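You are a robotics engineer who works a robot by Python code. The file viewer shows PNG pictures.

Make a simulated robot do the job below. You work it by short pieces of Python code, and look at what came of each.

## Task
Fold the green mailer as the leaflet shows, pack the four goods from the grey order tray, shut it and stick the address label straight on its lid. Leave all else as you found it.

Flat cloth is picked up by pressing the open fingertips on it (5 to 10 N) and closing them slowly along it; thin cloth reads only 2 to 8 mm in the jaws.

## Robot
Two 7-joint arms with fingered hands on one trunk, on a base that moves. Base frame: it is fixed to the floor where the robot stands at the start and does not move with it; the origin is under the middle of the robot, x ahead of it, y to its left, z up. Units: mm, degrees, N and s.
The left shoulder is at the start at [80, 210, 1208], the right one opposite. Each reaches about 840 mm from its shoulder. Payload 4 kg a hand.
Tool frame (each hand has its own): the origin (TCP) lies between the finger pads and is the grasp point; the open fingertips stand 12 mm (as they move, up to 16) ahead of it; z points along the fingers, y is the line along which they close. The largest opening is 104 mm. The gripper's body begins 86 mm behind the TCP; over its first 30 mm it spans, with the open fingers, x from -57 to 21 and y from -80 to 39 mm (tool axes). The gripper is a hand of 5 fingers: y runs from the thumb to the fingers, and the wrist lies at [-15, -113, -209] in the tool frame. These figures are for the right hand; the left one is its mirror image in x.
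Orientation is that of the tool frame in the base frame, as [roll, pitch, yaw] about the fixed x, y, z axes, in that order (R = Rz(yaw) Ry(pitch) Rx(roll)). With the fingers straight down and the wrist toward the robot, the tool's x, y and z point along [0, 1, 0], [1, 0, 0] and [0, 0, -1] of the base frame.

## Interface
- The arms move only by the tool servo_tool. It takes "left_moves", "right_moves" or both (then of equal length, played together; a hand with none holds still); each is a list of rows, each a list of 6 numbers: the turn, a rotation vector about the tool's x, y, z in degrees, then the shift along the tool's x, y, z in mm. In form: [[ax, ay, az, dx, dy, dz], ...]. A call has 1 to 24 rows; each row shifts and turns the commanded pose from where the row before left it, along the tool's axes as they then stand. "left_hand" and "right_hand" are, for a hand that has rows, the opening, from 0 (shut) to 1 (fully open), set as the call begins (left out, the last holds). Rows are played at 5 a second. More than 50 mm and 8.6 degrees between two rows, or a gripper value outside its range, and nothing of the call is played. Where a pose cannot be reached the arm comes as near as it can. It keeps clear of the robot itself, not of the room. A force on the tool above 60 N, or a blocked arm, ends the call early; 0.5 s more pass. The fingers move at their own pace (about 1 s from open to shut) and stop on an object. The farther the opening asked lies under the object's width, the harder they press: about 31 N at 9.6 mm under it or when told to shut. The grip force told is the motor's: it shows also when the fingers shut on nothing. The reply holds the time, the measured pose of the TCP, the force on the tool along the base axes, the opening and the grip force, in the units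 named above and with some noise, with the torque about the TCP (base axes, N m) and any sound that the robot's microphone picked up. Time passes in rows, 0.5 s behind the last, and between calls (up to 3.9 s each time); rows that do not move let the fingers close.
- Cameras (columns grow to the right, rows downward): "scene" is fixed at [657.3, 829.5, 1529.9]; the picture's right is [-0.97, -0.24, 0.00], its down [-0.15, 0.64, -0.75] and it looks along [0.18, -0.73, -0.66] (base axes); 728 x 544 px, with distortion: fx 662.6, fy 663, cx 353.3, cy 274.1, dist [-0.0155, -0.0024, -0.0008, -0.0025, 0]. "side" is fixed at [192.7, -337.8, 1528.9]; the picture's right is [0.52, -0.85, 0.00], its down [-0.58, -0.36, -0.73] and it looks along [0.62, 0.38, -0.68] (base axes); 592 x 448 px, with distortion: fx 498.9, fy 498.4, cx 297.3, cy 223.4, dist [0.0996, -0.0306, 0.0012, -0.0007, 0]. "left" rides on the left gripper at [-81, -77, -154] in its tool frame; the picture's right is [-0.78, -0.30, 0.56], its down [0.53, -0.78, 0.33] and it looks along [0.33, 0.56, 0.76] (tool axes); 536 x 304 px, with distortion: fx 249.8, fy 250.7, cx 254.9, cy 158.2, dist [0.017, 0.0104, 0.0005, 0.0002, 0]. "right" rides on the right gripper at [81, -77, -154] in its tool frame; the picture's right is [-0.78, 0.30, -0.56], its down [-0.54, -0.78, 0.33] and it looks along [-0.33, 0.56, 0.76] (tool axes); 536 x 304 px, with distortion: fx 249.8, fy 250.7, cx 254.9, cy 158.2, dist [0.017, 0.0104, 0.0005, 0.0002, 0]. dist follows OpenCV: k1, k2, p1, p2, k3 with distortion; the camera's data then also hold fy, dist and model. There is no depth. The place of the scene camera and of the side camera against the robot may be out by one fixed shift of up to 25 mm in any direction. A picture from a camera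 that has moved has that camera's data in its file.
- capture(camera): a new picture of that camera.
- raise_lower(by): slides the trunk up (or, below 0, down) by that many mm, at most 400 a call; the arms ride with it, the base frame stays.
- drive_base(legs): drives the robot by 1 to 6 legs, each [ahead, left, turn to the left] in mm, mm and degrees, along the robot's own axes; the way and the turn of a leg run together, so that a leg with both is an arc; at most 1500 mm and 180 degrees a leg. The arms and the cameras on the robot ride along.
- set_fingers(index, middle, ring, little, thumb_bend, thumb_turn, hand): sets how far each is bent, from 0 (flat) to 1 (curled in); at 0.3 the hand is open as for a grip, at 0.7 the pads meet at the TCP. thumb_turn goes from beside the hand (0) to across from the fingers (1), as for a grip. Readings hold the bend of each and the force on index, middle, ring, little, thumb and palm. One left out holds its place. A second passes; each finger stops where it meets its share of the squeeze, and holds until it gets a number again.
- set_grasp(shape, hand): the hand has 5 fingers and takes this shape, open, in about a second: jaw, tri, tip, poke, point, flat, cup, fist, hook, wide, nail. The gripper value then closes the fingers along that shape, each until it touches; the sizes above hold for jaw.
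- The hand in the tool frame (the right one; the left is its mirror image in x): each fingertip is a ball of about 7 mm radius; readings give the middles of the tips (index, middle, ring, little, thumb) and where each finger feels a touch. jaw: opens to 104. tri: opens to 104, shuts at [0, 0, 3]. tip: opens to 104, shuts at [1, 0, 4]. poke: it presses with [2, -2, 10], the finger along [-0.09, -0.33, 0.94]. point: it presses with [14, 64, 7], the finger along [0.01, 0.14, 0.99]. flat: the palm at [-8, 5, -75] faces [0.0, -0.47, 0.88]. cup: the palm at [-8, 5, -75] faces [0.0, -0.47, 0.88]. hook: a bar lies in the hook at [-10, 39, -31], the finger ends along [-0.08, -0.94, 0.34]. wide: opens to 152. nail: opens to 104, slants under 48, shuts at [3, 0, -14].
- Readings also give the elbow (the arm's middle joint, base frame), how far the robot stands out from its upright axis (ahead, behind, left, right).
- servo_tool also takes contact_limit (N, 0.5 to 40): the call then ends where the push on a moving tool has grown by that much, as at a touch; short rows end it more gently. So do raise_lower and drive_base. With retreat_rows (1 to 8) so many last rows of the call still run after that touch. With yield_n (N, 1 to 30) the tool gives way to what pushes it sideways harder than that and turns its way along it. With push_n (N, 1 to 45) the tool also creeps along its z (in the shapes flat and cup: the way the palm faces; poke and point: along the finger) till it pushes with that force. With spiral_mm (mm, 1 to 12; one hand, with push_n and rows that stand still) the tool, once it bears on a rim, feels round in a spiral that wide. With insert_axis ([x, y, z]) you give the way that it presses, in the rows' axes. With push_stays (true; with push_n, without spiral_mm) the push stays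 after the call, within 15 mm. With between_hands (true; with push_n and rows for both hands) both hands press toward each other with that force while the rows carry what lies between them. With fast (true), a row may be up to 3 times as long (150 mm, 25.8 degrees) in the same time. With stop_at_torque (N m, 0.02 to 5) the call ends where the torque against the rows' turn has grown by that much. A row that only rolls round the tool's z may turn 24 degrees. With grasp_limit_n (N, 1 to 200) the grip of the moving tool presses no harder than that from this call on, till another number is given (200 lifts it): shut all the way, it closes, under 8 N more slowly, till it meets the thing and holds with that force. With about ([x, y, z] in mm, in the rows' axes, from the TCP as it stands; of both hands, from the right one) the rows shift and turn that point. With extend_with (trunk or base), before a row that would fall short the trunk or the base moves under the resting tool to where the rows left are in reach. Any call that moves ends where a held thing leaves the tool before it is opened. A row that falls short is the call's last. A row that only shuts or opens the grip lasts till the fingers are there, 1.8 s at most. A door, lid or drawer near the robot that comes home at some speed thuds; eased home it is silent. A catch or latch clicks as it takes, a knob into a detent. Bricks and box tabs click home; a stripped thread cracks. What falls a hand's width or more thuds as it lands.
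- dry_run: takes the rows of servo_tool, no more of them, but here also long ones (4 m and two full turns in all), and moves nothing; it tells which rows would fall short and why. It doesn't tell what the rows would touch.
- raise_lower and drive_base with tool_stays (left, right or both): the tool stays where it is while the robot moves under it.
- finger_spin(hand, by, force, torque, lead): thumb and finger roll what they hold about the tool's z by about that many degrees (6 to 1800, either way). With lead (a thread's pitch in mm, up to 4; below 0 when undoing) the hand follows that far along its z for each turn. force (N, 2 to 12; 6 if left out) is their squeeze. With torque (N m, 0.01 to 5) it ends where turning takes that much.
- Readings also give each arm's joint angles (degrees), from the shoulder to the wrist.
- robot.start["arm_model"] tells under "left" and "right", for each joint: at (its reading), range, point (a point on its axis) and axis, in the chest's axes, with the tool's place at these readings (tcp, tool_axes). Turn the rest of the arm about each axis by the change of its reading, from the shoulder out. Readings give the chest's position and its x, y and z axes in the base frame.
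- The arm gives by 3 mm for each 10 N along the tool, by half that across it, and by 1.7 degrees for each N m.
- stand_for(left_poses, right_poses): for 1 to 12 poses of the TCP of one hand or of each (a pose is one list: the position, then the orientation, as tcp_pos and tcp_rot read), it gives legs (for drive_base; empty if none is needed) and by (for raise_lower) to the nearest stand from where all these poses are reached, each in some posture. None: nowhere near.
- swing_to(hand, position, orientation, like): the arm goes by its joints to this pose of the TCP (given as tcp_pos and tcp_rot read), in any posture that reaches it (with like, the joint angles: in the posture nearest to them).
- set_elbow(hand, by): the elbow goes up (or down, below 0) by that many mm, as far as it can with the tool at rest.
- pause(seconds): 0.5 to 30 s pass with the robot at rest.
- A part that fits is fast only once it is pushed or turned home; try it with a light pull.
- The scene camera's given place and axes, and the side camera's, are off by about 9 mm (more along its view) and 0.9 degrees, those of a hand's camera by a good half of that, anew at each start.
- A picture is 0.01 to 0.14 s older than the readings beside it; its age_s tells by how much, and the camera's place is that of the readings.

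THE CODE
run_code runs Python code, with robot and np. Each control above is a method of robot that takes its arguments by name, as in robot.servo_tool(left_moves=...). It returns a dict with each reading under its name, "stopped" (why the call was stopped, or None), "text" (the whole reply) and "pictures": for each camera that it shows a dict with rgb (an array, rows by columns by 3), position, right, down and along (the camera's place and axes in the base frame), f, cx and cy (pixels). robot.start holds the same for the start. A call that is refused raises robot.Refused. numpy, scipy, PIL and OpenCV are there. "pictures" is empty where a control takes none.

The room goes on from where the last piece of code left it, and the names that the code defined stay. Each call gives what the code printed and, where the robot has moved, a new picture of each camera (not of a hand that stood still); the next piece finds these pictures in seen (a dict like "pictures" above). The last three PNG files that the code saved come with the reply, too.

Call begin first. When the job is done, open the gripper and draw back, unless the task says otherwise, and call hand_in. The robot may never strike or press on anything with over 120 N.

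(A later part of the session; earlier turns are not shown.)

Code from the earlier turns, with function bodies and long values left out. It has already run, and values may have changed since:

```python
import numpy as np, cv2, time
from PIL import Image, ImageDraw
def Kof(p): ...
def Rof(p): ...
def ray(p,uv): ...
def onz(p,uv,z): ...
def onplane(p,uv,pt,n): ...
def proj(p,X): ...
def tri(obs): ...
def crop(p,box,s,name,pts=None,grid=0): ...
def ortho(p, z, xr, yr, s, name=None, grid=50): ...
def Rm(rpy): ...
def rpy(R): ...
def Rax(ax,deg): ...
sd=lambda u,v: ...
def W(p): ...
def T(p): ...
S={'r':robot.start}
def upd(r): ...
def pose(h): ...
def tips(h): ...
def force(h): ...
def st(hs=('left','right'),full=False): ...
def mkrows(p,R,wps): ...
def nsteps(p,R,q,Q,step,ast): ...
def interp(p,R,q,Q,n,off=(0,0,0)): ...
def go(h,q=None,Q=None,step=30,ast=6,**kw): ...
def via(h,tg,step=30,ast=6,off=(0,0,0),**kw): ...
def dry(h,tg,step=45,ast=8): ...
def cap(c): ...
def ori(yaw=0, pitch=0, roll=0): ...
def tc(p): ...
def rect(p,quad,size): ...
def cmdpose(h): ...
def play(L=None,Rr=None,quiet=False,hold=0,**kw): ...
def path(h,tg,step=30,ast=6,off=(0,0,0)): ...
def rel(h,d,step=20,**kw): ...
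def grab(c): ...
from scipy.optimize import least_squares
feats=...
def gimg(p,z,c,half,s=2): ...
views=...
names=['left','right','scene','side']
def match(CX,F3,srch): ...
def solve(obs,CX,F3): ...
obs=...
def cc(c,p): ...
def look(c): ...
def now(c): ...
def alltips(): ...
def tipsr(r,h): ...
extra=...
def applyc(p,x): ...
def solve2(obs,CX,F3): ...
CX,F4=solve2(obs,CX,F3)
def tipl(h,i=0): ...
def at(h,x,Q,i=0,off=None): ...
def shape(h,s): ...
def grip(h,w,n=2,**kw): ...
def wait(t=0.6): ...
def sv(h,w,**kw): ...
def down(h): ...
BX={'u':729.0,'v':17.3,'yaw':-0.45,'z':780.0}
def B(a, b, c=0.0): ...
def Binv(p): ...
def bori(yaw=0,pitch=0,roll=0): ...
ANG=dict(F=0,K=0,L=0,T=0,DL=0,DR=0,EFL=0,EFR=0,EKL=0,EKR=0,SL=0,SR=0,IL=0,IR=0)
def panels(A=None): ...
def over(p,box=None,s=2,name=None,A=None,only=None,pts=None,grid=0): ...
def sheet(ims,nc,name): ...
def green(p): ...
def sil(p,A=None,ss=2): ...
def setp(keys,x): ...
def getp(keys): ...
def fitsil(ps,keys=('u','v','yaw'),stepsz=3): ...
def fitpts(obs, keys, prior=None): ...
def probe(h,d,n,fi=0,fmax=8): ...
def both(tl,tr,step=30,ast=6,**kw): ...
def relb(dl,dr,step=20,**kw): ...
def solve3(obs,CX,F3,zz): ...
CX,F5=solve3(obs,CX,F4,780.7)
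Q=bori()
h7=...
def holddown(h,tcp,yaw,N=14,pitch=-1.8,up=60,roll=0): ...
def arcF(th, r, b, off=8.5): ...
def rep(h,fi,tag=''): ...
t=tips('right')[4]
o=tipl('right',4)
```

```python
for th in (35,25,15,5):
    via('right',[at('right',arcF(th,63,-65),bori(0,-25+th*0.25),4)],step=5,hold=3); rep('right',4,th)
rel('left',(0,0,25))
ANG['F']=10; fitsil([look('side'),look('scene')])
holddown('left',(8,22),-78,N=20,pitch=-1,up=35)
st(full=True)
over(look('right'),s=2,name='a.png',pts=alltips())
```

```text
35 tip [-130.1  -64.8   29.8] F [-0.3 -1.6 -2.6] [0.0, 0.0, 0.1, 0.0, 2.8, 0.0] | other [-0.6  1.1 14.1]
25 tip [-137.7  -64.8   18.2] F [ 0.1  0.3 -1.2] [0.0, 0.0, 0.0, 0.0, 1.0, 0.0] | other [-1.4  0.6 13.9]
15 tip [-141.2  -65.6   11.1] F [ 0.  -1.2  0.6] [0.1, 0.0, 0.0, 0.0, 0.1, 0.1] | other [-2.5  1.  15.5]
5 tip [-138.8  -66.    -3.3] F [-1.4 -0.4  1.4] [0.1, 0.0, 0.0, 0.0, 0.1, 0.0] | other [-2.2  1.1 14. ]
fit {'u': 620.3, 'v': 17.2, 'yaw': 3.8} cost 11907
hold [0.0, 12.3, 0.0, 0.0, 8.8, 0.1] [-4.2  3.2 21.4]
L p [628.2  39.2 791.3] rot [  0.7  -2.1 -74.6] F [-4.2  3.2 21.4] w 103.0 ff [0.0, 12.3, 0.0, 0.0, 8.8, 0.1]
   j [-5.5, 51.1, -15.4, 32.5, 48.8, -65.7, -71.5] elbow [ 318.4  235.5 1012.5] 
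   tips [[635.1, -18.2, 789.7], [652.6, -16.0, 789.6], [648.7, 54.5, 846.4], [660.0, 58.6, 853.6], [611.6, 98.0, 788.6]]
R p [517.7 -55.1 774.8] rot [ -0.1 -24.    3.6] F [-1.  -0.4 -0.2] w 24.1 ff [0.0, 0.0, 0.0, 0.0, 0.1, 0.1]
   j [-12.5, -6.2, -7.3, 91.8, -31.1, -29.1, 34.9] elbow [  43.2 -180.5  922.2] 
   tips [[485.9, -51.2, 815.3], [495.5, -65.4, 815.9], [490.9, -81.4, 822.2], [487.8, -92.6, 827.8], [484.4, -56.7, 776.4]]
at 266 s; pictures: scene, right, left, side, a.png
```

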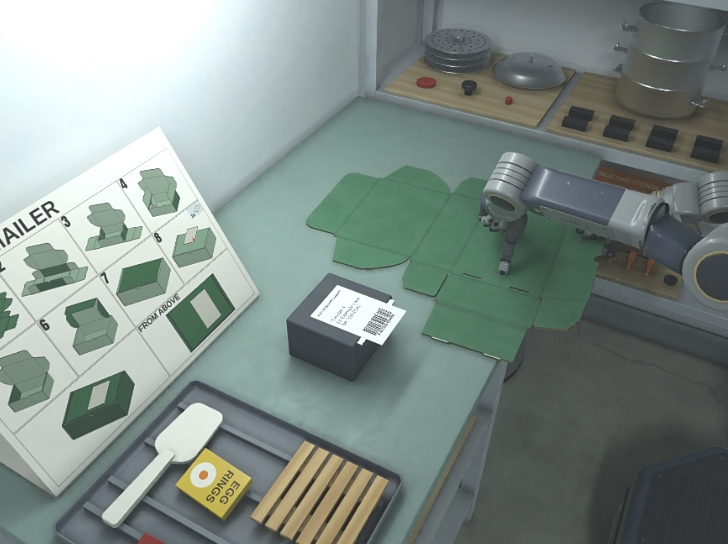

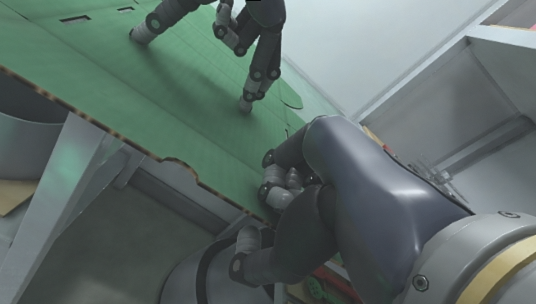

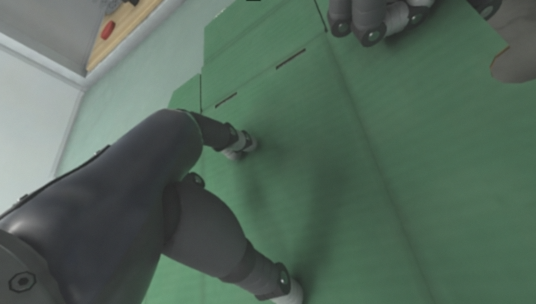

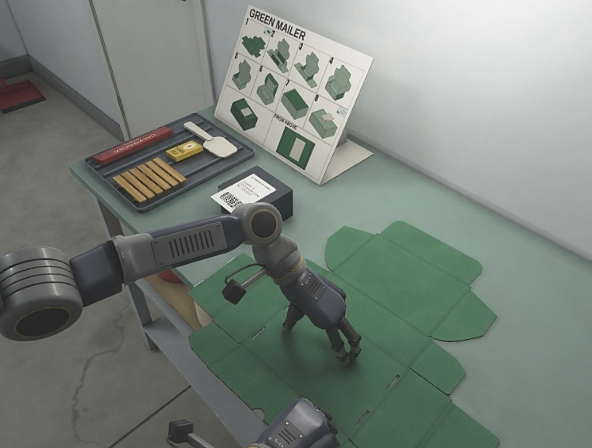

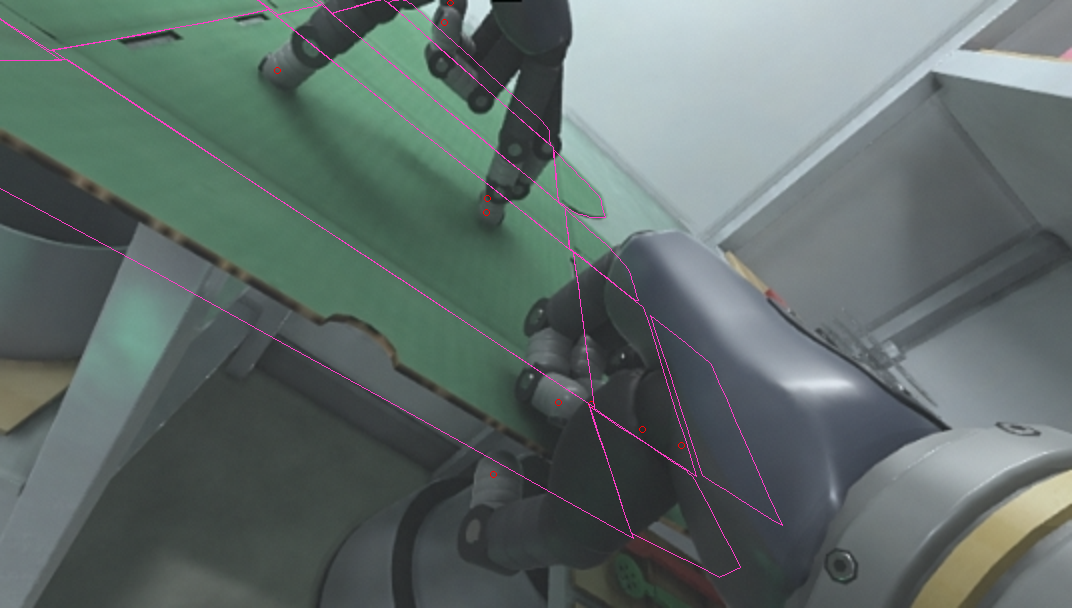

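```python
def foldF(ths,b=-80,r=62,step=6):
    for th in ths:
        via('right',[at('right',arcF(th,r,b),bori(0,min(-8,-25+th*0.25)),4)],step=step,hold=3); rep('right',4,th)
foldF([12,30,45,60,75,90,105])
p1=look('left'); p2=look('scene')
foldF([95,85,75,65])
ANG['F']=85
over(p1,s=2,name='a.png',A=dict(F=105))
over(look('scene'),(400,150,650,380),4,'b.png',pts=alltips())
```

```text
12 tip [-138.8  -81.2    5. ] F [-0.  -0.2  0.1] [0.0, 0.1, 0.0, 0.1, 0.0, 0.0] | other [-3.2  3.2 20.8]
30 tip [-136.   -79.3   23. ] F [-0.9  0.1 -2.1] [0.1, 0.1, 0.1, 0.0, 2.1, 0.0] | other [-3.3  2.7 20.3]
45 tip [-126.7  -80.    35.7] F [-2.4 -0.8 -4.1] [0.1, 0.1, 0.0, 0.0, 4.2, 0.0] | other [-3.2  1.3 20.6]
60 tip [-116.1  -79.8   47.9] F [-1.4 -1.4 -3.8] [0.1, 0.0, 0.1, 0.0, 3.8, 0.1] | other [-2.4  1.2 19.6]
75 tip [-101.3  -79.7   56.3] F [-2.4 -0.1 -3.4] [0.0, 0.0, 0.0, 0.0, 4.1, 0.0] | other [-0.3  1.5 19.6]
90 tip [-86.9 -79.2  61.8] F [-3.4 -0.3 -3.1] [0.0, 0.0, 0.1, 0.0, 3.6, 0.0] | other [ 0.2  0.8 20.4]
105 tip [-69.7 -81.   62.6] F [-4.3  0.3 -0.3] [0.1, 0.0, 0.1, 0.0, 3.8, 0.1] | other [ 0.2 -1.3 19.1]
95 tip [-78.4 -79.7  64.4] F [-2.1  0.3  0.6] [0.0, 0.0, 0.0, 0.1, 1.7, 0.0] | other [ 0.4  0.1 19.8]
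85 tip [-90.2 -80.3  60.1] F [-0.3 -0.4 -0.2] [0.0, 0.0, 0.0, 0.0, 1.0, 0.0] | other [-0.1  0.4 19.4]
75 tip [-102.1  -79.8   56.5] F [-0.3 -0.2  0. ] [0.0, 0.0, 0.0, 0.1, 0.3, 0.1] | other [-0.2  0.5 19.6]
65 tip [-111.2  -79.7   53.3] F [-0.1  0.5  0.1] [0.1, 0.1, 0.0, 0.0, 0.1, 0.1] | other [-0.6  1.4 20.1]
at 284 s; pictures: scene, right, left, side, a.png, b.png
```

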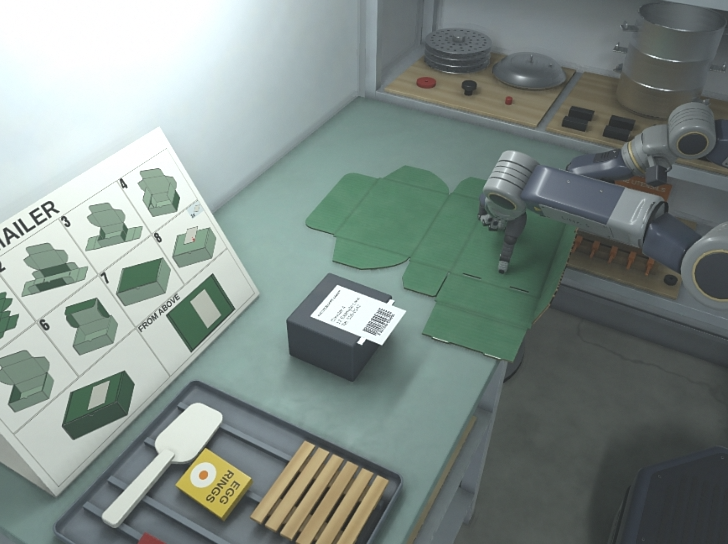

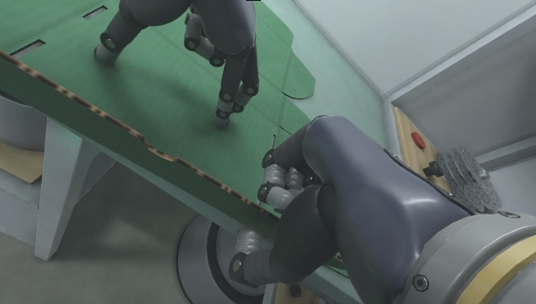

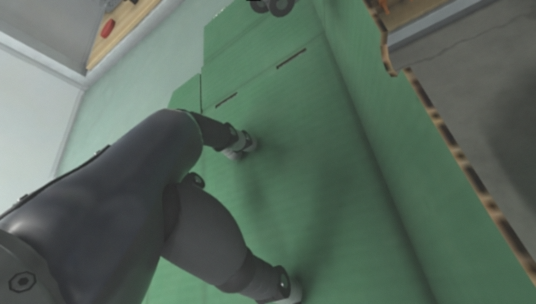

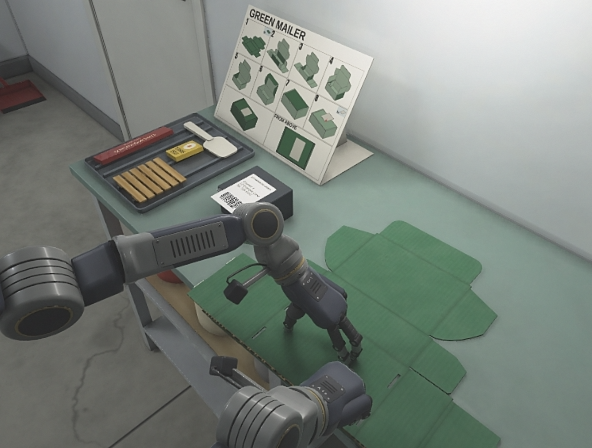

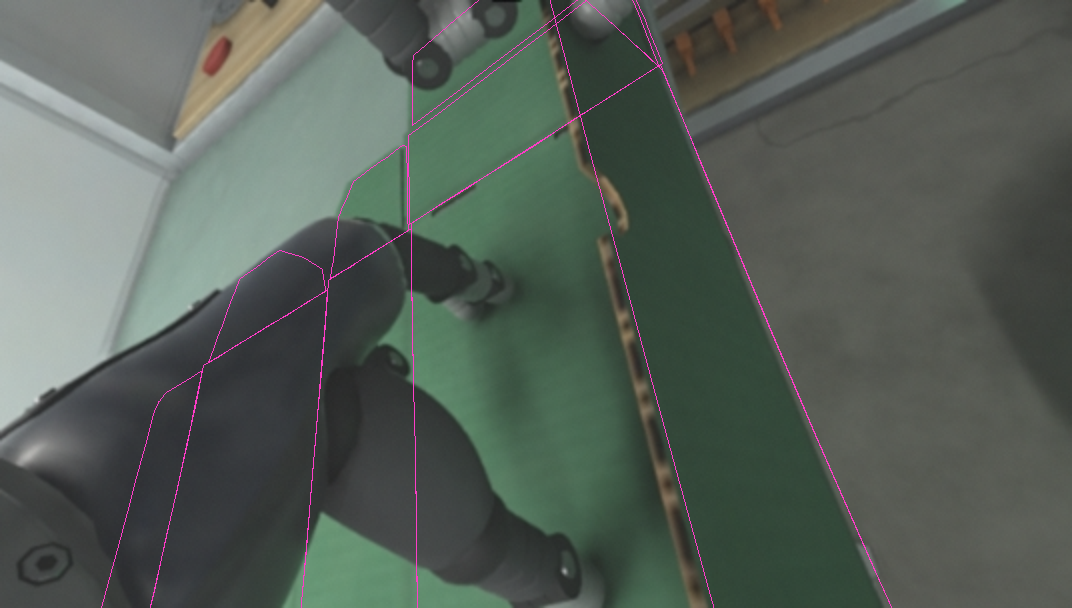

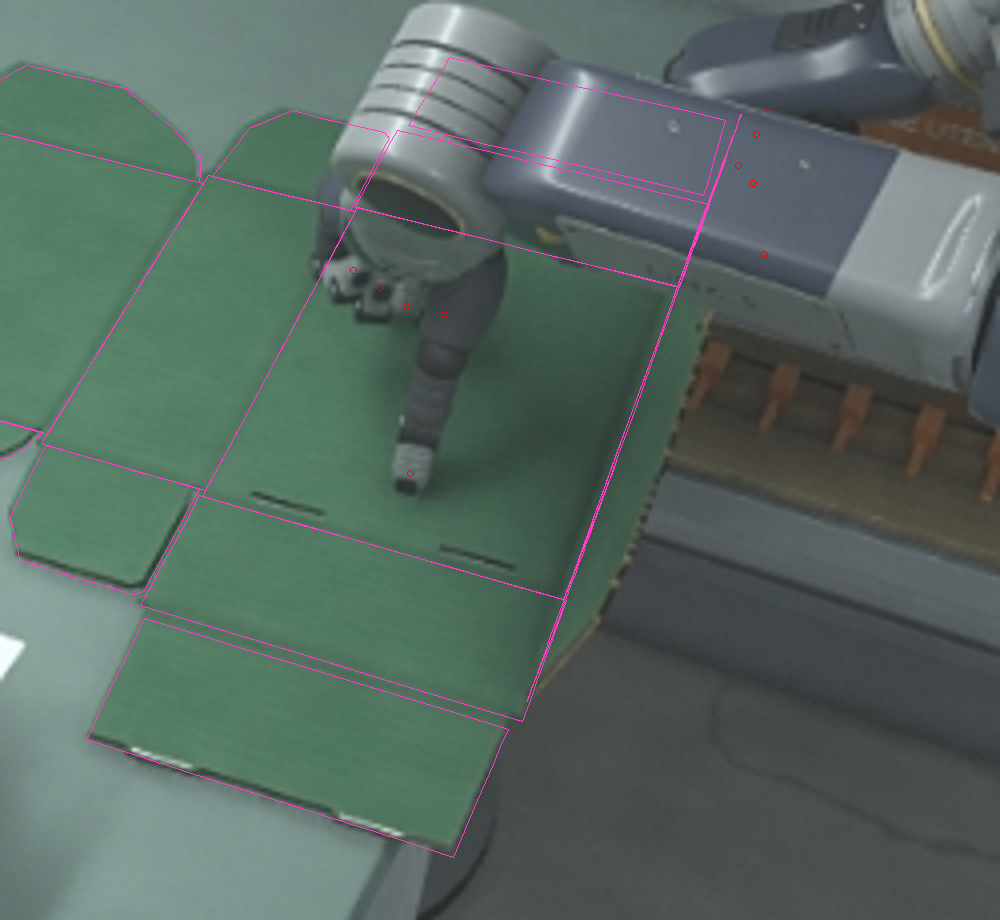

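```python
def multi(p,key,vals,box=None,s=2,name=None,only=None,pts=None):
    if box is None: box=(0,0,p['rgb'].shape[1],p['rgb'].shape[0])
    im=crop(p,box,s,None,pts=pts); d=ImageDraw.Draw(im)
    cols=[(255,60,60),(255,255,0),(0,255,255),(255,60,255),(255,255,255)]
    for v,col in zip(vals,cols):
        for k in (only or [key]):
            P=panels({key:v})[k]
            for i in range(len(P)):
                seg=np.linspace(P[i],P[(i+1)%len(P)],8); cz=(seg-p['position'])@Rof(p).T
                seg=seg[(cz[:,2]>20)&(np.hypot(cz[:,0],cz[:,1])<1.7*cz[:,2])]
                if len(seg)>1: d.line([tuple(x) for x in (proj(p,seg)+.5-box[:2])*s],fill=col,width=1)
    for i,(v,col) in enumerate(zip(vals,cols)): d.text((5+40*i,5),str(v),fill=col)
    if name: im.save(name)
    return im
a=multi(look('left'),'F',[65,70,75],(268,0,536,304),2)
foldF([85,105,117,128]); wait(2); rep('right',4)
b=multi(look('left'),'F',[120,125,130],(200,0,468,304),2)
foldF([115,100,90,75])
c=multi(look('left'),'F',[85,90,95],(268,0,536,304),2)
sheet([a,b,c],3,'a.png')
```

```text
85 tip [-91.9 -81.8  60.9] F [-2.3 -0.1 -0.4] [0.1, 0.0, 0.0, 0.1, 1.4, 0.0] | other [ 0.3 -0.7 19.8]
105 tip [-68.6 -80.   60.7] F [-4.  -1.2  0. ] [0.0, 0.1, 0.0, 0.1, 3.3, 0.0] | other [ 1.1 -0.2 18.9]
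117 tip [-57.8 -79.6  60.2] F [-3.8  0.3  0. ] [0.1, 0.1, 0.0, 0.0, 3.7, 0.0] | other [ 0.1 -0.5 18.4]
128 tip [-44.7 -79.8  54.4] F [-5.3  0.3  1.5] [0.0, 0.0, 0.0, 0.0, 4.5, 0.1] | other [-0.1  0.5 19.3]
 tip [-45.1 -80.4  54.8] F [-4.2 -0.8  1.4] [0.0, 0.0, 0.0, 0.1, 3.8, 0.0] | other [ 0.6  0.1 19.2]
115 tip [-57.7 -79.5  60.7] F [-0.9 -1.2  1.9] [0.0, 0.0, 0.1, 0.0, 1.8, 0.0] | other [-0.7 -0.2 19.4]
100 tip [-74.5 -79.4  62.6] F [0.2 0.5 0.1] [0.1, 0.0, 0.1, 0.1, 0.4, 0.1] | other [ 0.2 -1.1 19.2]
90 tip [-86.  -81.4  62.6] F [-0.6 -0.5  0.5] [0.0, 0.1, 0.1, 0.1, 0.0, 0.1] | other [ 1.   1.  20.2]
75 tip [-100.2  -81.7   61.5] F [-0.7 -1.7  6.4] [5.7, 1.3, 0.0, 0.0, 0.1, 0.0] | other [-0.6  0.6 19.7]
at 302 s; pictures: scene, right, side, a.png
```

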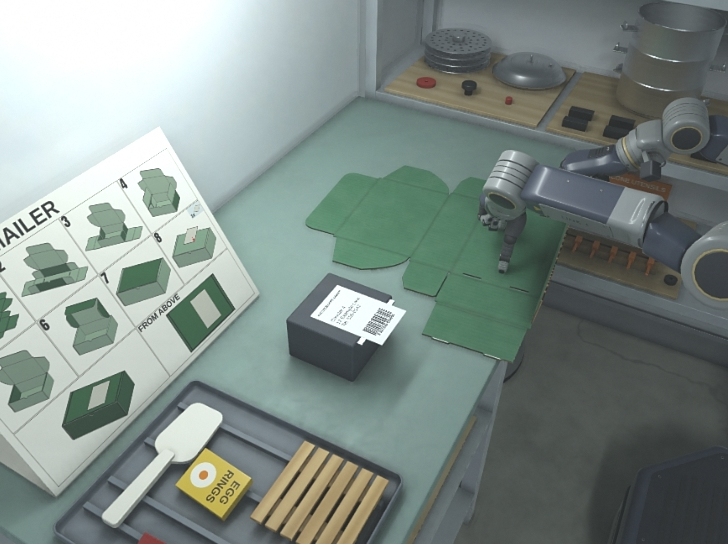

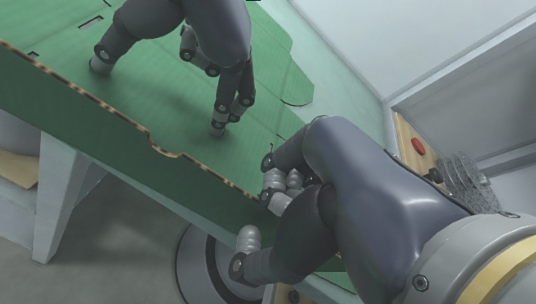

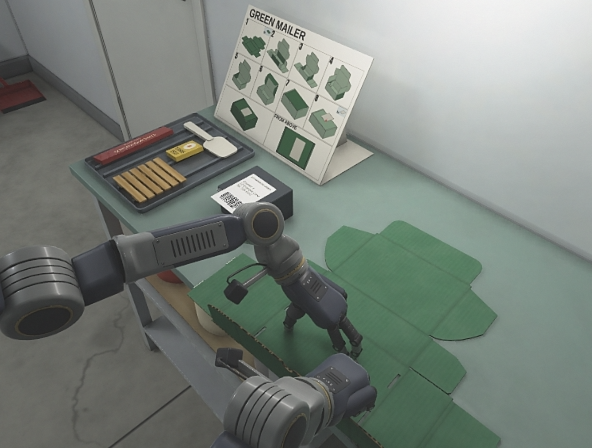

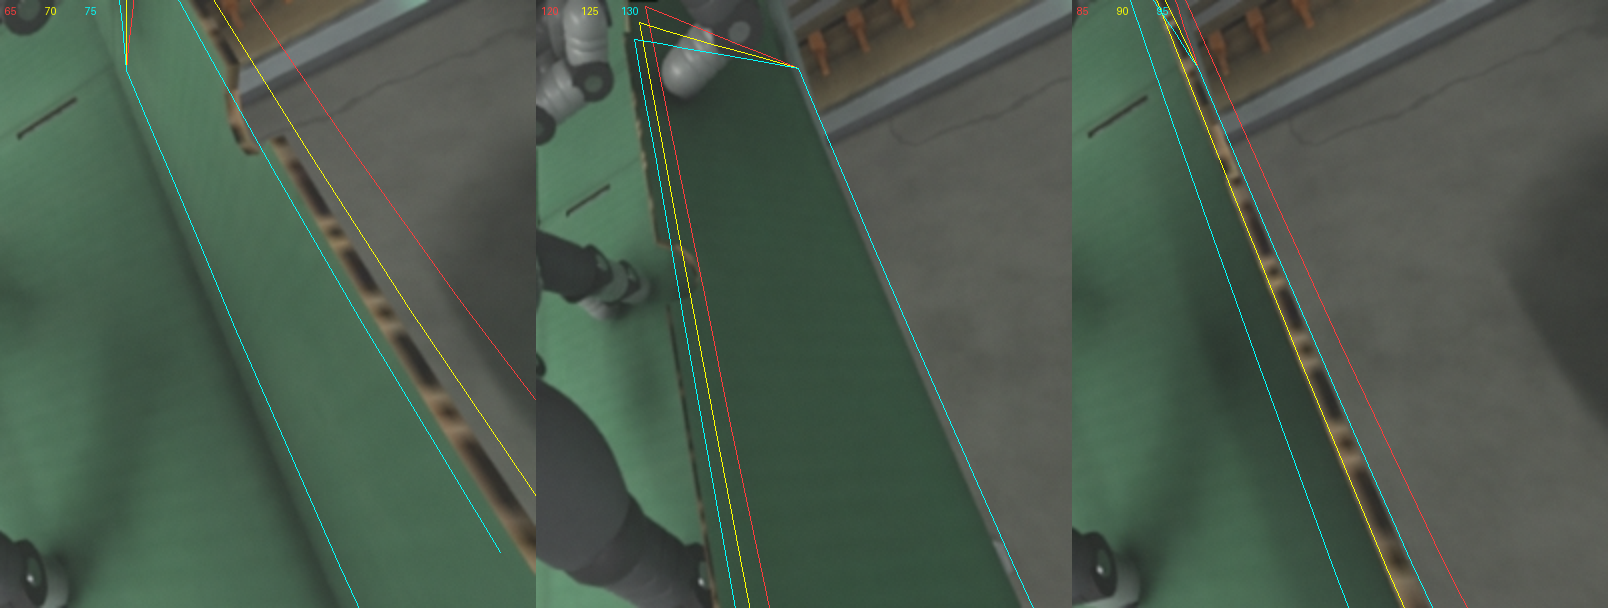

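```python
rel('right',(0,0,45),step=10,hold=2); rep('right',4)
rel('right',(-20,-80,40))
ANG['F']=92
fitsil([look('side'),look('scene'),look('right')],('u','v','yaw'))
c=multi(look('left'),'F',[85,90,95,100],(268,0,536,304),2.5)
d=multi(look('scene'),'F',[85,90,95,100],(480,180,640,370),4)
sheet([c,d],2,'a.png')
over(look('right'),s=2,name='b.png')
```

```text
tip [-102.1  -80.5  102.6] F [0.2 0.5 0. ] [0.1, 0.0, 0.0, 0.0, 0.1, 0.0] | other [-0.4  1.4 20.7]
fit {'u': 625.1, 'v': 16.2, 'yaw': 4.2} cost 18823
at 311 s; pictures: scene, right, side, a.png, b.png
```

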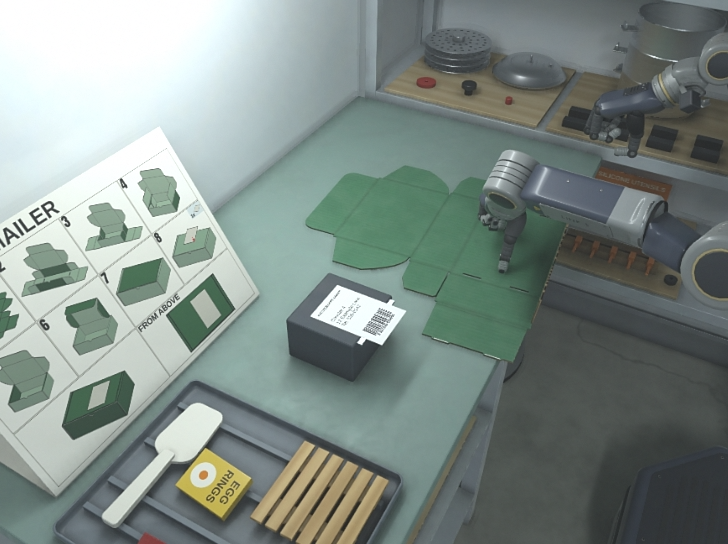

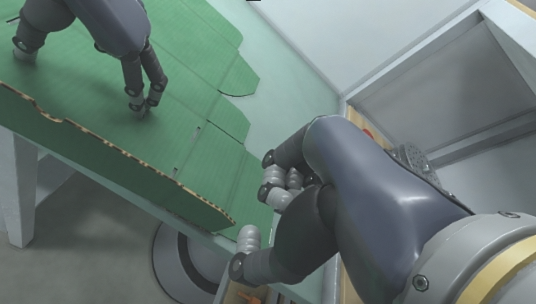

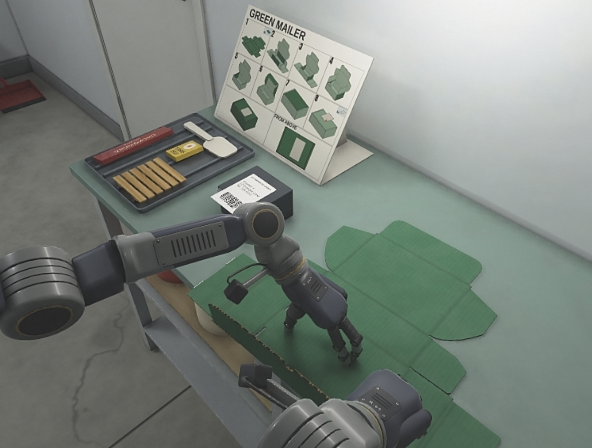

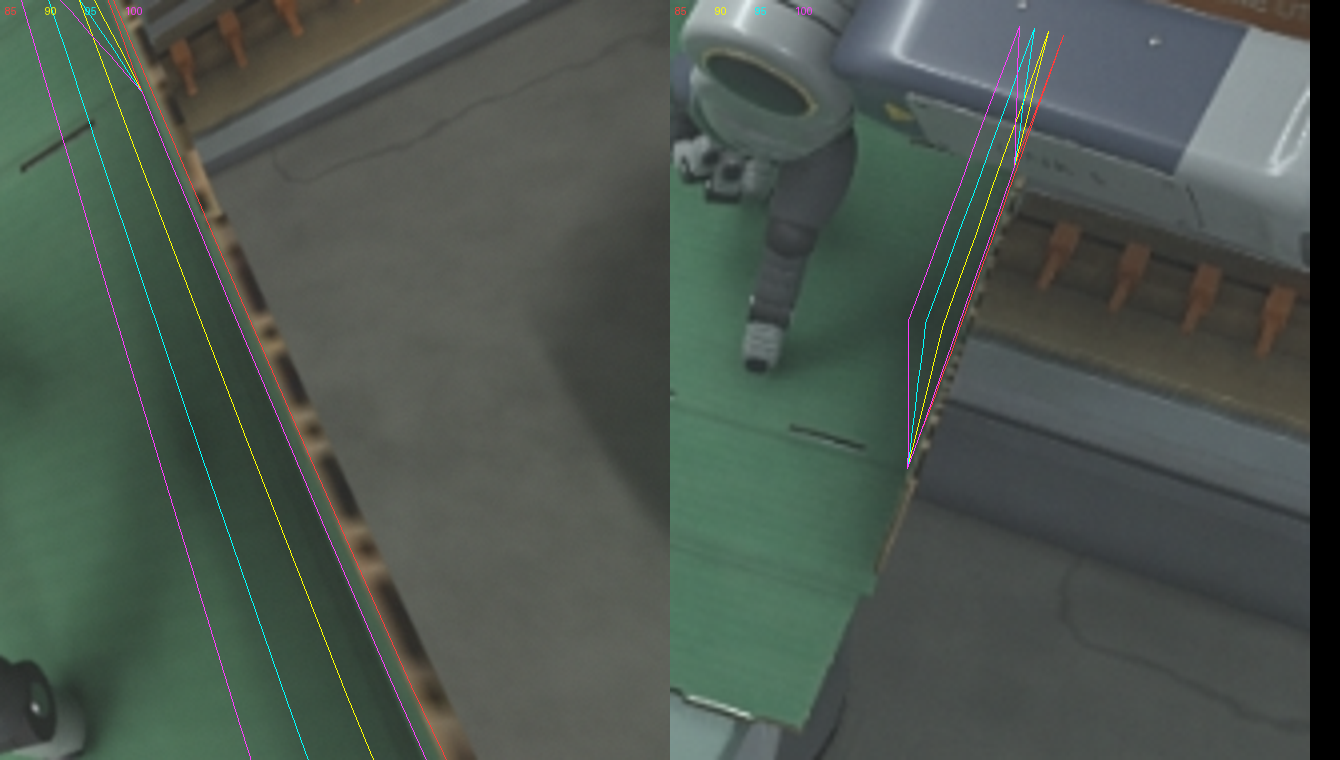

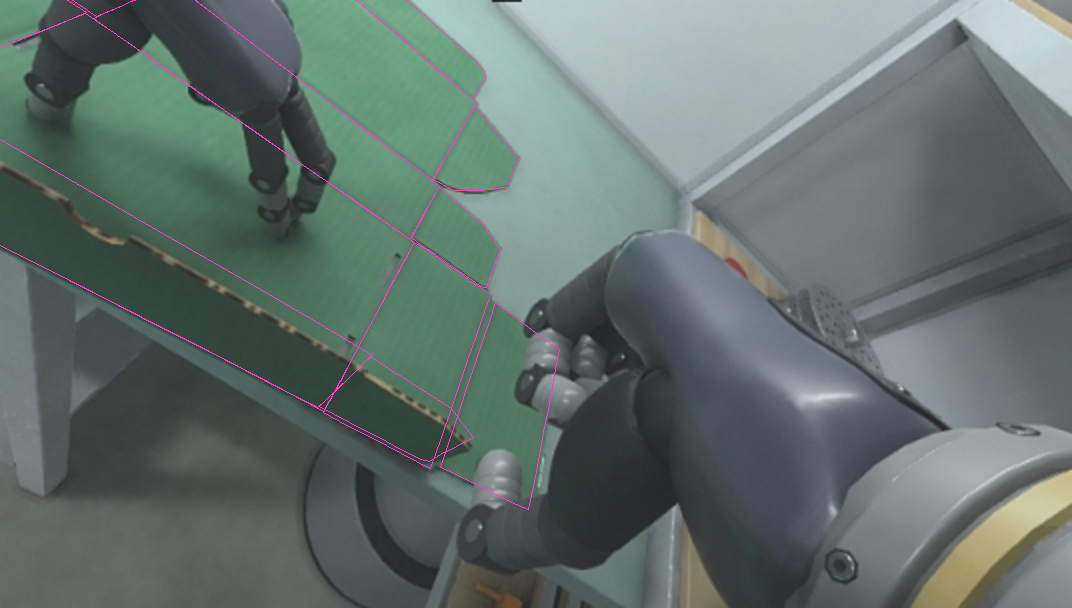

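```python
BX.update(u=624.0,v=16.8,yaw=4.2)
rel('left',(0,0,22)); holddown('left',(26,22),-78,N=20,pitch=-1,up=35)
Q=bori(0,-12)
via('right',[at('right',B(-100,-80,115),Q,4),at('right',arcF(80,66,-80),Q,4)],step=15,hold=1); rep('right',4)
foldF([100,115,130,140],r=63); wait(2); rep('right',4)
b=multi(look('left'),'F',[135,140,145],(200,0,468,304),2)
foldF([125,110],r=65)
via('right',[at('right',B(-92,-80,68),Q,4),at('right',B(-95,-80,110),Q,4)],step=8,hold=2); rep('right',4)
c=multi(look('left'),'F',[85,90,95,100],(268,0,536,304),2)
rel('right',(-20,-80,40)); wait(5)
d=multi(look('left'),'F',[85,90,95,100],(268,0,536,304),2)
sheet([b,c,d],3,'a.png'); ANG['F']=92
over(look('right'),s=2,name='b.png')
```

```text
hold [0.0, 14.1, 0.0, 0.0, 6.6, 0.0] [-5.4  6.  20.5]
 tip [-97.5 -80.1  65.2] F [ 0.4  0.2 -1.2] [0.1, 0.0, 0.0, 0.1, 0.0, 0.0] | other [-4.9  1.6 20.5]
100 tip [-74.4 -80.4  64. ] F [-0.1  0.5  0.3] [0.0, 0.0, 0.0, 0.0, 0.5, 0.0] | other [-3.6  2.9 19.5]
115 tip [-57.9 -79.9  60. ] F [-2.7 -0.5  0.2] [0.1, 0.0, 0.0, 0.1, 2.4, 0.0] | other [-3.4  2.1 19.2]
130 tip [-44.1 -80.9  54.5] F [-4.4 -0.2  2.4] [0.1, 0.1, 0.0, 0.1, 3.9, 0.0] | other [-1.   1.8 19.4]
140 tip [-35.4 -81.3  49.7] F [-6.8 -1.8  8.1] [0.1, 0.1, 0.0, 0.1, 10.4, 0.0] | other [-0.2  2.7 19.8]
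 tip [-35.3 -81.2  49.6] F [-7.7 -2.5  7.4] [0.0, 0.1, 0.1, 0.0, 10.6, 0.0] | other [ 1.2  3.5 20.2]
125 tip [-45.6 -79.3  57.3] F [-0.4  0.2  0.7] [0.0, 0.0, 0.0, 0.1, 1.5, 0.0] | other [-0.9  4.1 21.3]
110 tip [-63.5 -79.2  64.9] F [-1.6  0.5  0.6] [0.0, 0.1, 0.0, 0.0, 0.7, 0.1] | other [-1.1  3.5 19.5]
 tip [-94.9 -80.6 108.4] F [ 0.2  0.1 -0.2] [0.0, 0.1, 0.1, 0.0, 0.1, 0.0] | other [-1.2  2.2 20.6]
at 344 s; pictures: scene, right, left, side, a.png, b.png
```

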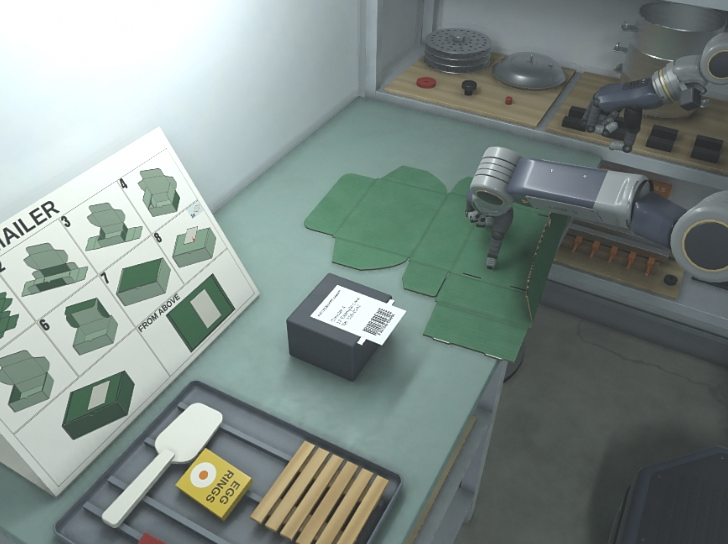

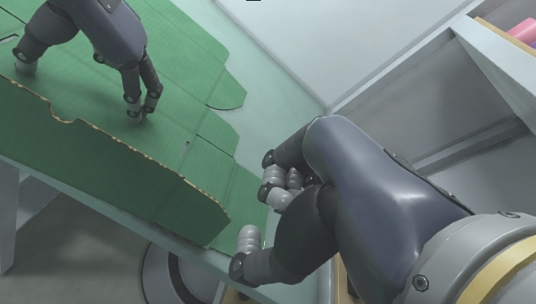

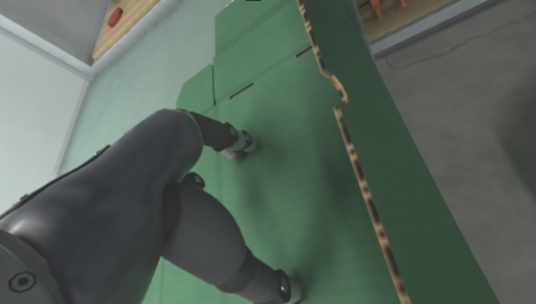

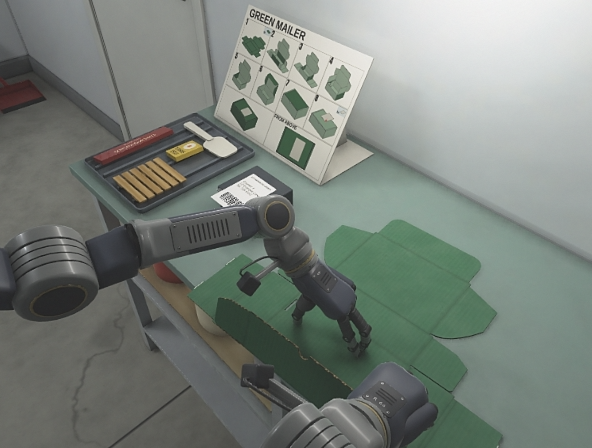

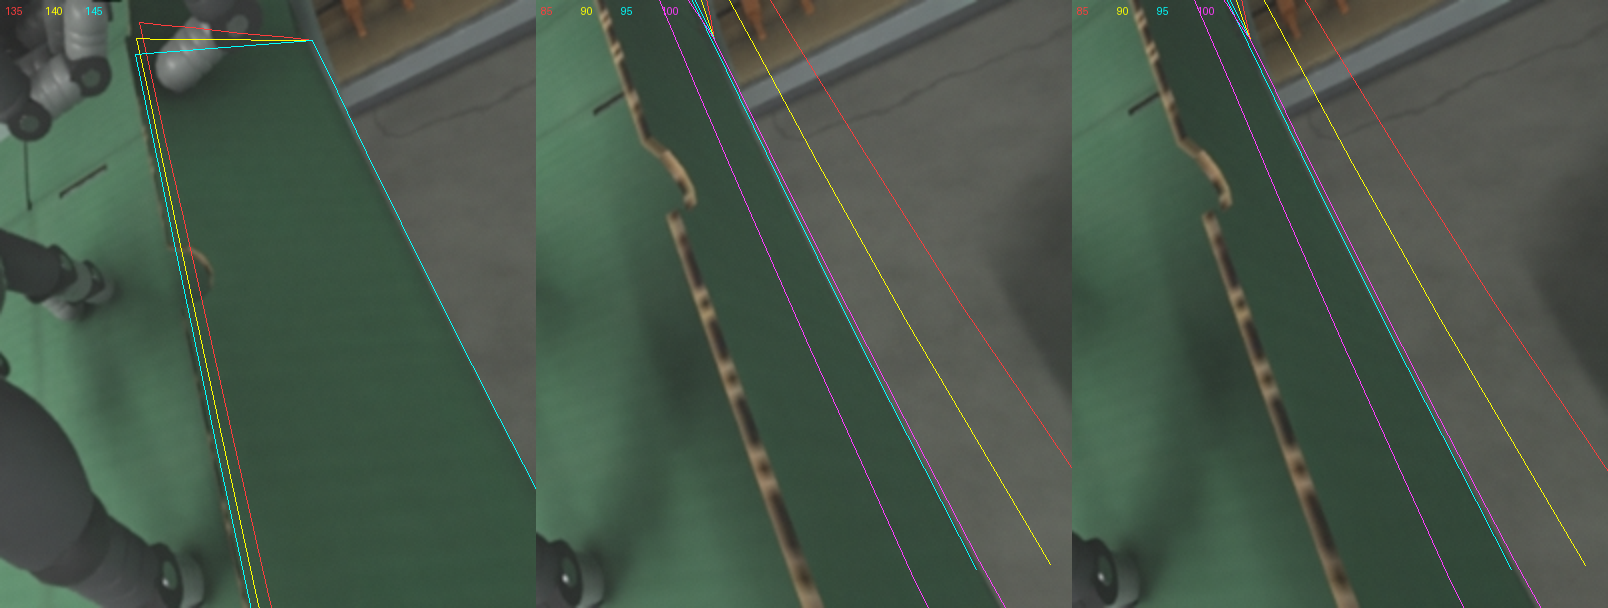

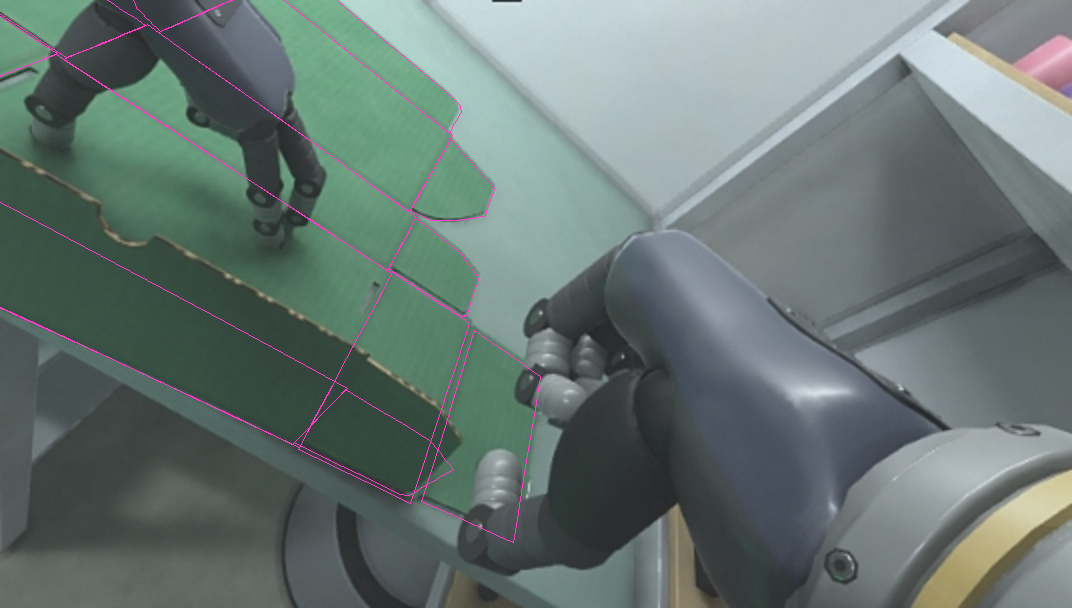

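```python
ANG['F']=105
shape('right','jaw'); grip('right',0.5,4); print(S['r']['right_fingertips'])
Q=bori(0,0)
def inF(th,r,b): return arcF(th,r,b,-8.5)
via('right',[at('right',B(-42,-70,110),Q,1),at('right',B(-42,-70,60),Q,1)],step=15,hold=2); rep('right',1)
for th in (100,95,90,85,80):
    via('right',[at('right',inF(th,62,-70),Q,1)],step=5,hold=3); rep('right',1,th)
b=multi(look('left'),'F',[80,85,90,95],(268,0,536,304),2)
via('right',[at('right',B(-52,-70,60),Q,1)],step=5,hold=3); rep('right',1)
c=multi(look('left'),'F',[85,90,95,100],(268,0,536,304),2)
sheet([b,c],2,'a.png')
```

```text
[[6.4, 32.7, 4.5], [-10.7, 32.6, 4.3], [-27.8, 34.1, 0.2], [-43.0, 35.0, -11.7], [0.6, -33.9, 2.5]]
 tip [-40.8 -69.4  59.6] F [ 0.   0.2 -0.3] [0.0, 0.1, 0.0, 0.0, 0.0, 0.0] | other [-2.   3.3 20.6]
100 tip [-55.7 -70.   60.4] F [0.6 0.6 0.3] [0.1, 0.2, 0.0, 0.1, 0.0, 0.0] | other [-0.5  2.9 19.8]
95 tip [-64.4 -71.   60.8] F [0.4 0.  0.8] [0.3, 0.4, 0.0, 0.1, 0.1, 0.0] | other [-1.5  2.6 19.8]
90 tip [-68.7 -69.6  64.8] F [ 1.4 -0.  -0.2] [0.2, 0.4, 0.0, 0.0, 0.1, 0.0] | other [-1.2  2.4 20. ]
85 tip [-73.6 -71.4  60.3] F [1.5 0.5 1. ] [0.5, 0.8, 0.0, 0.1, 0.1, 0.0] | other [-1.4  2.  19.5]
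80 tip [-78.6 -70.   61.7] F [ 2.  -0.3  0. ] [0.6, 0.7, 0.1, 0.0, 0.0, 0.1] | other [-0.7  2.  20.1]
 tip [-53.  -69.2  60.6] F [-0.1  0.2 -1. ] [0.1, 0.1, 0.0, 0.0, 0.0, 0.0] | other [-0.1  2.9 19.6]
at 362 s; pictures: scene, right, side, a.png
```

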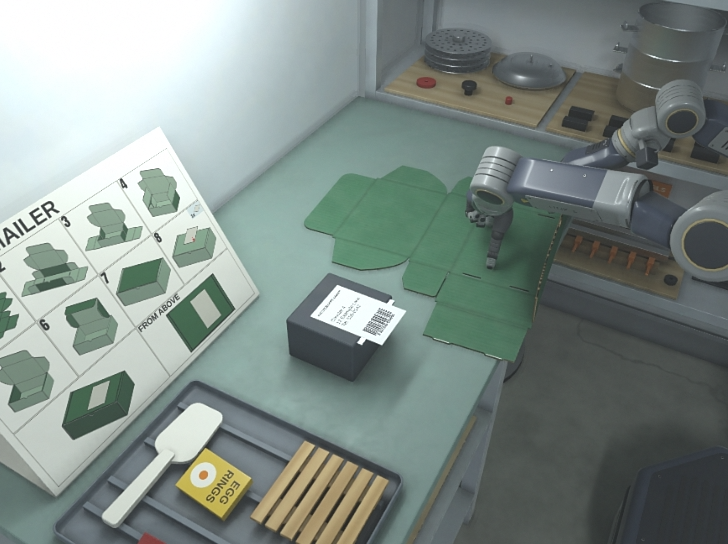

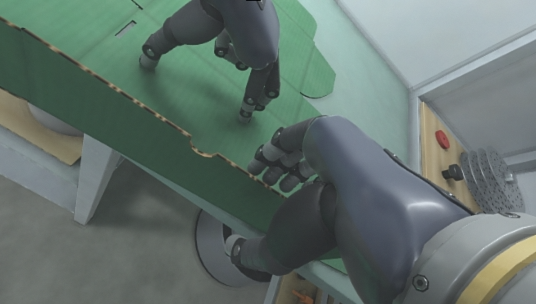

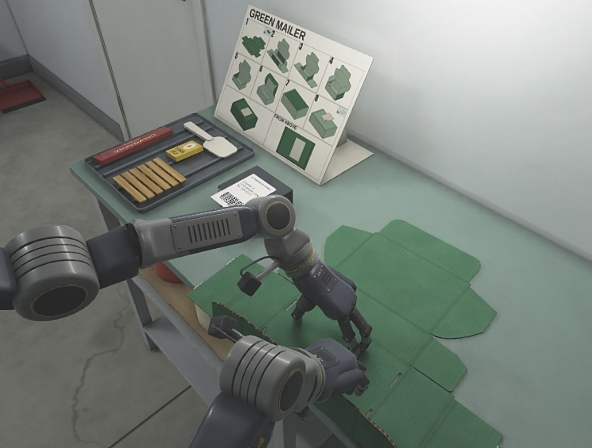

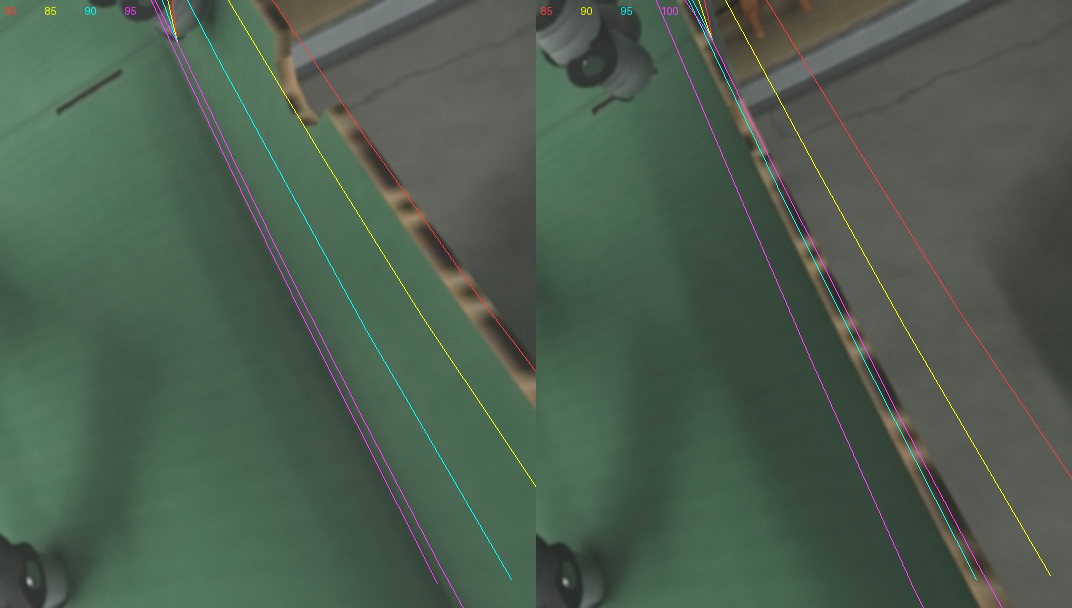

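```python
for th in (85,75,70):
    via('right',[at('right',inF(th,62,-70),Q,1)],step=5,hold=3); rep('right',1,th)
b=multi(look('left'),'F',[65,70,75],(268,0,536,304),2)
via('right',[at('right',B(-52,-70,60),Q,1)],step=5,hold=3); rep('right',1); wait(3)
c=multi(look('left'),'F',[85,90,95,100],(268,0,536,304),2)
sheet([b,c],2,'a.png')
```

```text
85 tip [-72.6 -69.1  62.6] F [ 0.2 -0.5  0.3] [0.4, 0.6, 0.1, 0.0, 0.0, 0.1] | other [-0.4  2.5 20.1]
75 tip [-85.3 -71.4  63.3] F [0.9 0.  0.5] [0.8, 0.8, 0.1, 0.1, 0.1, 0.0] | other [-0.1  2.9 20.6]
70 tip [-90.4 -69.3  59.2] F [ 0.9 -0.1  0.9] [0.7, 0.6, 0.0, 0.0, 0.0, 0.0] | other [-0.7  1.6 19.8]
 tip [-51.2 -69.2  61.4] F [-0.1 -0.2 -0.3] [0.1, 0.0, 0.1, 0.0, 0.0, 0.0] | other [-0.4  2.8 20.2]
at 376 s; pictures: scene, side, a.png
```

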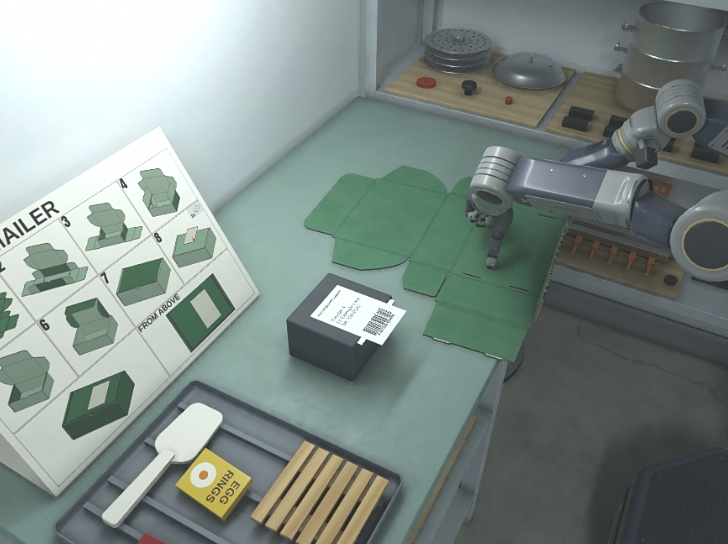

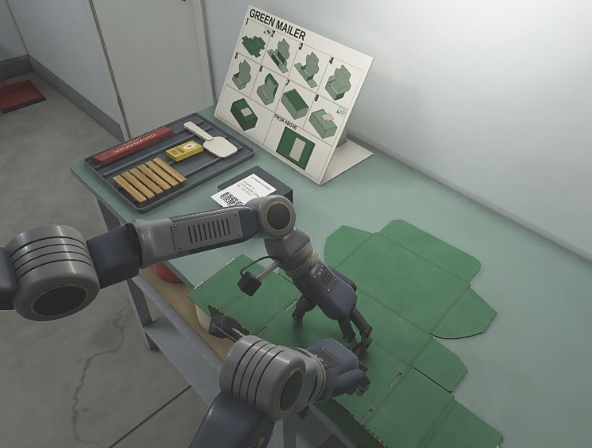

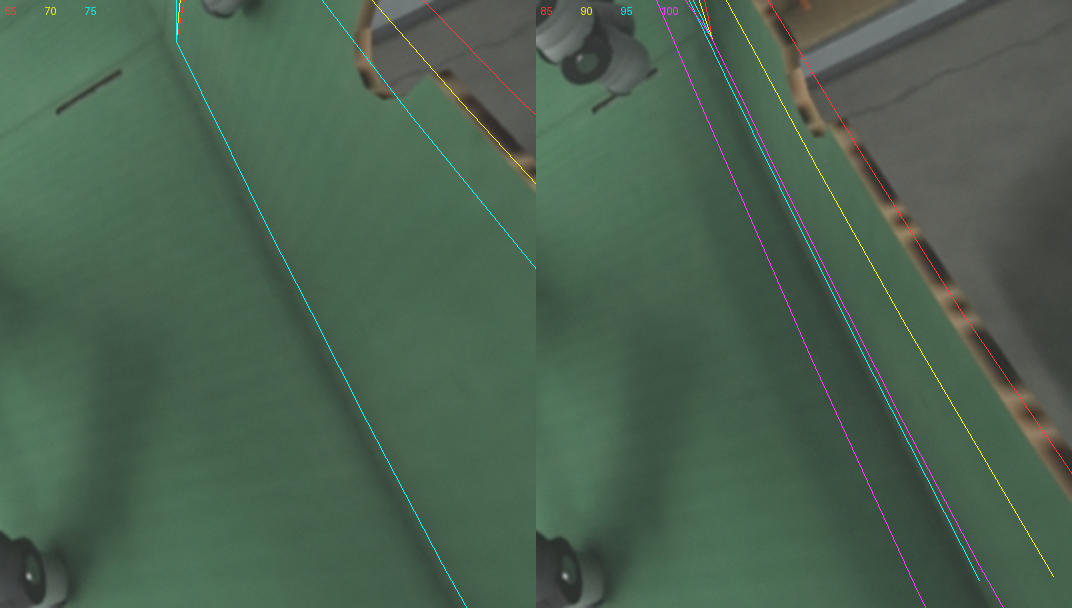

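```python
Q=bori(0,-5)
for th in (75,100,115,124):
    via('right',[at('right',arcF(th,61,-82),Q,4)],step=7,hold=3); rep('right',4,th)
b=multi(look('left'),'F',[120,125,130],(200,0,468,304),2)
via('right',[at('right',arcF(105,61,-82),Q,4),at('right',arcF(75,61,-82),Q,4)],step=6,hold=3); rep('right',4); wait(2)
c=multi(look('left'),'F',[85,90,95,100],(268,0,536,304),2)
sheet([b,c],2,'a.png')
```

```text
75 tip [-101.6  -83.2   56. ] F [-0.2  0.7 -1.5] [0.0, 0.1, 0.1, 0.0, 0.0, 0.0] | other [-0.1  1.6 18.9]
100 tip [-75.8 -81.4  62.1] F [-0.5 -0.3 -0.7] [0.0, 0.0, 0.0, 0.0, 0.7, 0.1] | other [ 0.2  1.8 18.7]
115 tip [-58.2 -83.8  58.7] F [-2.   0.2 -0.4] [0.0, 0.0, 0.1, 0.0, 1.7, 0.1] | other [ 0.6  2.4 18.9]
124 tip [-50.5 -83.3  54.6] F [-2.3 -0.4  1.1] [0.1, 0.0, 0.0, 0.1, 2.5, 0.0] | other [ 0.2  2.5 19.5]
 tip [-100.4  -79.3   56.3] F [-0.3 -0.6 -0.6] [0.1, 0.0, 0.1, 0.0, 0.0, 0.0] | other [-0.   3.1 19.4]
at 391 s; pictures: scene, right, side, a.png
```

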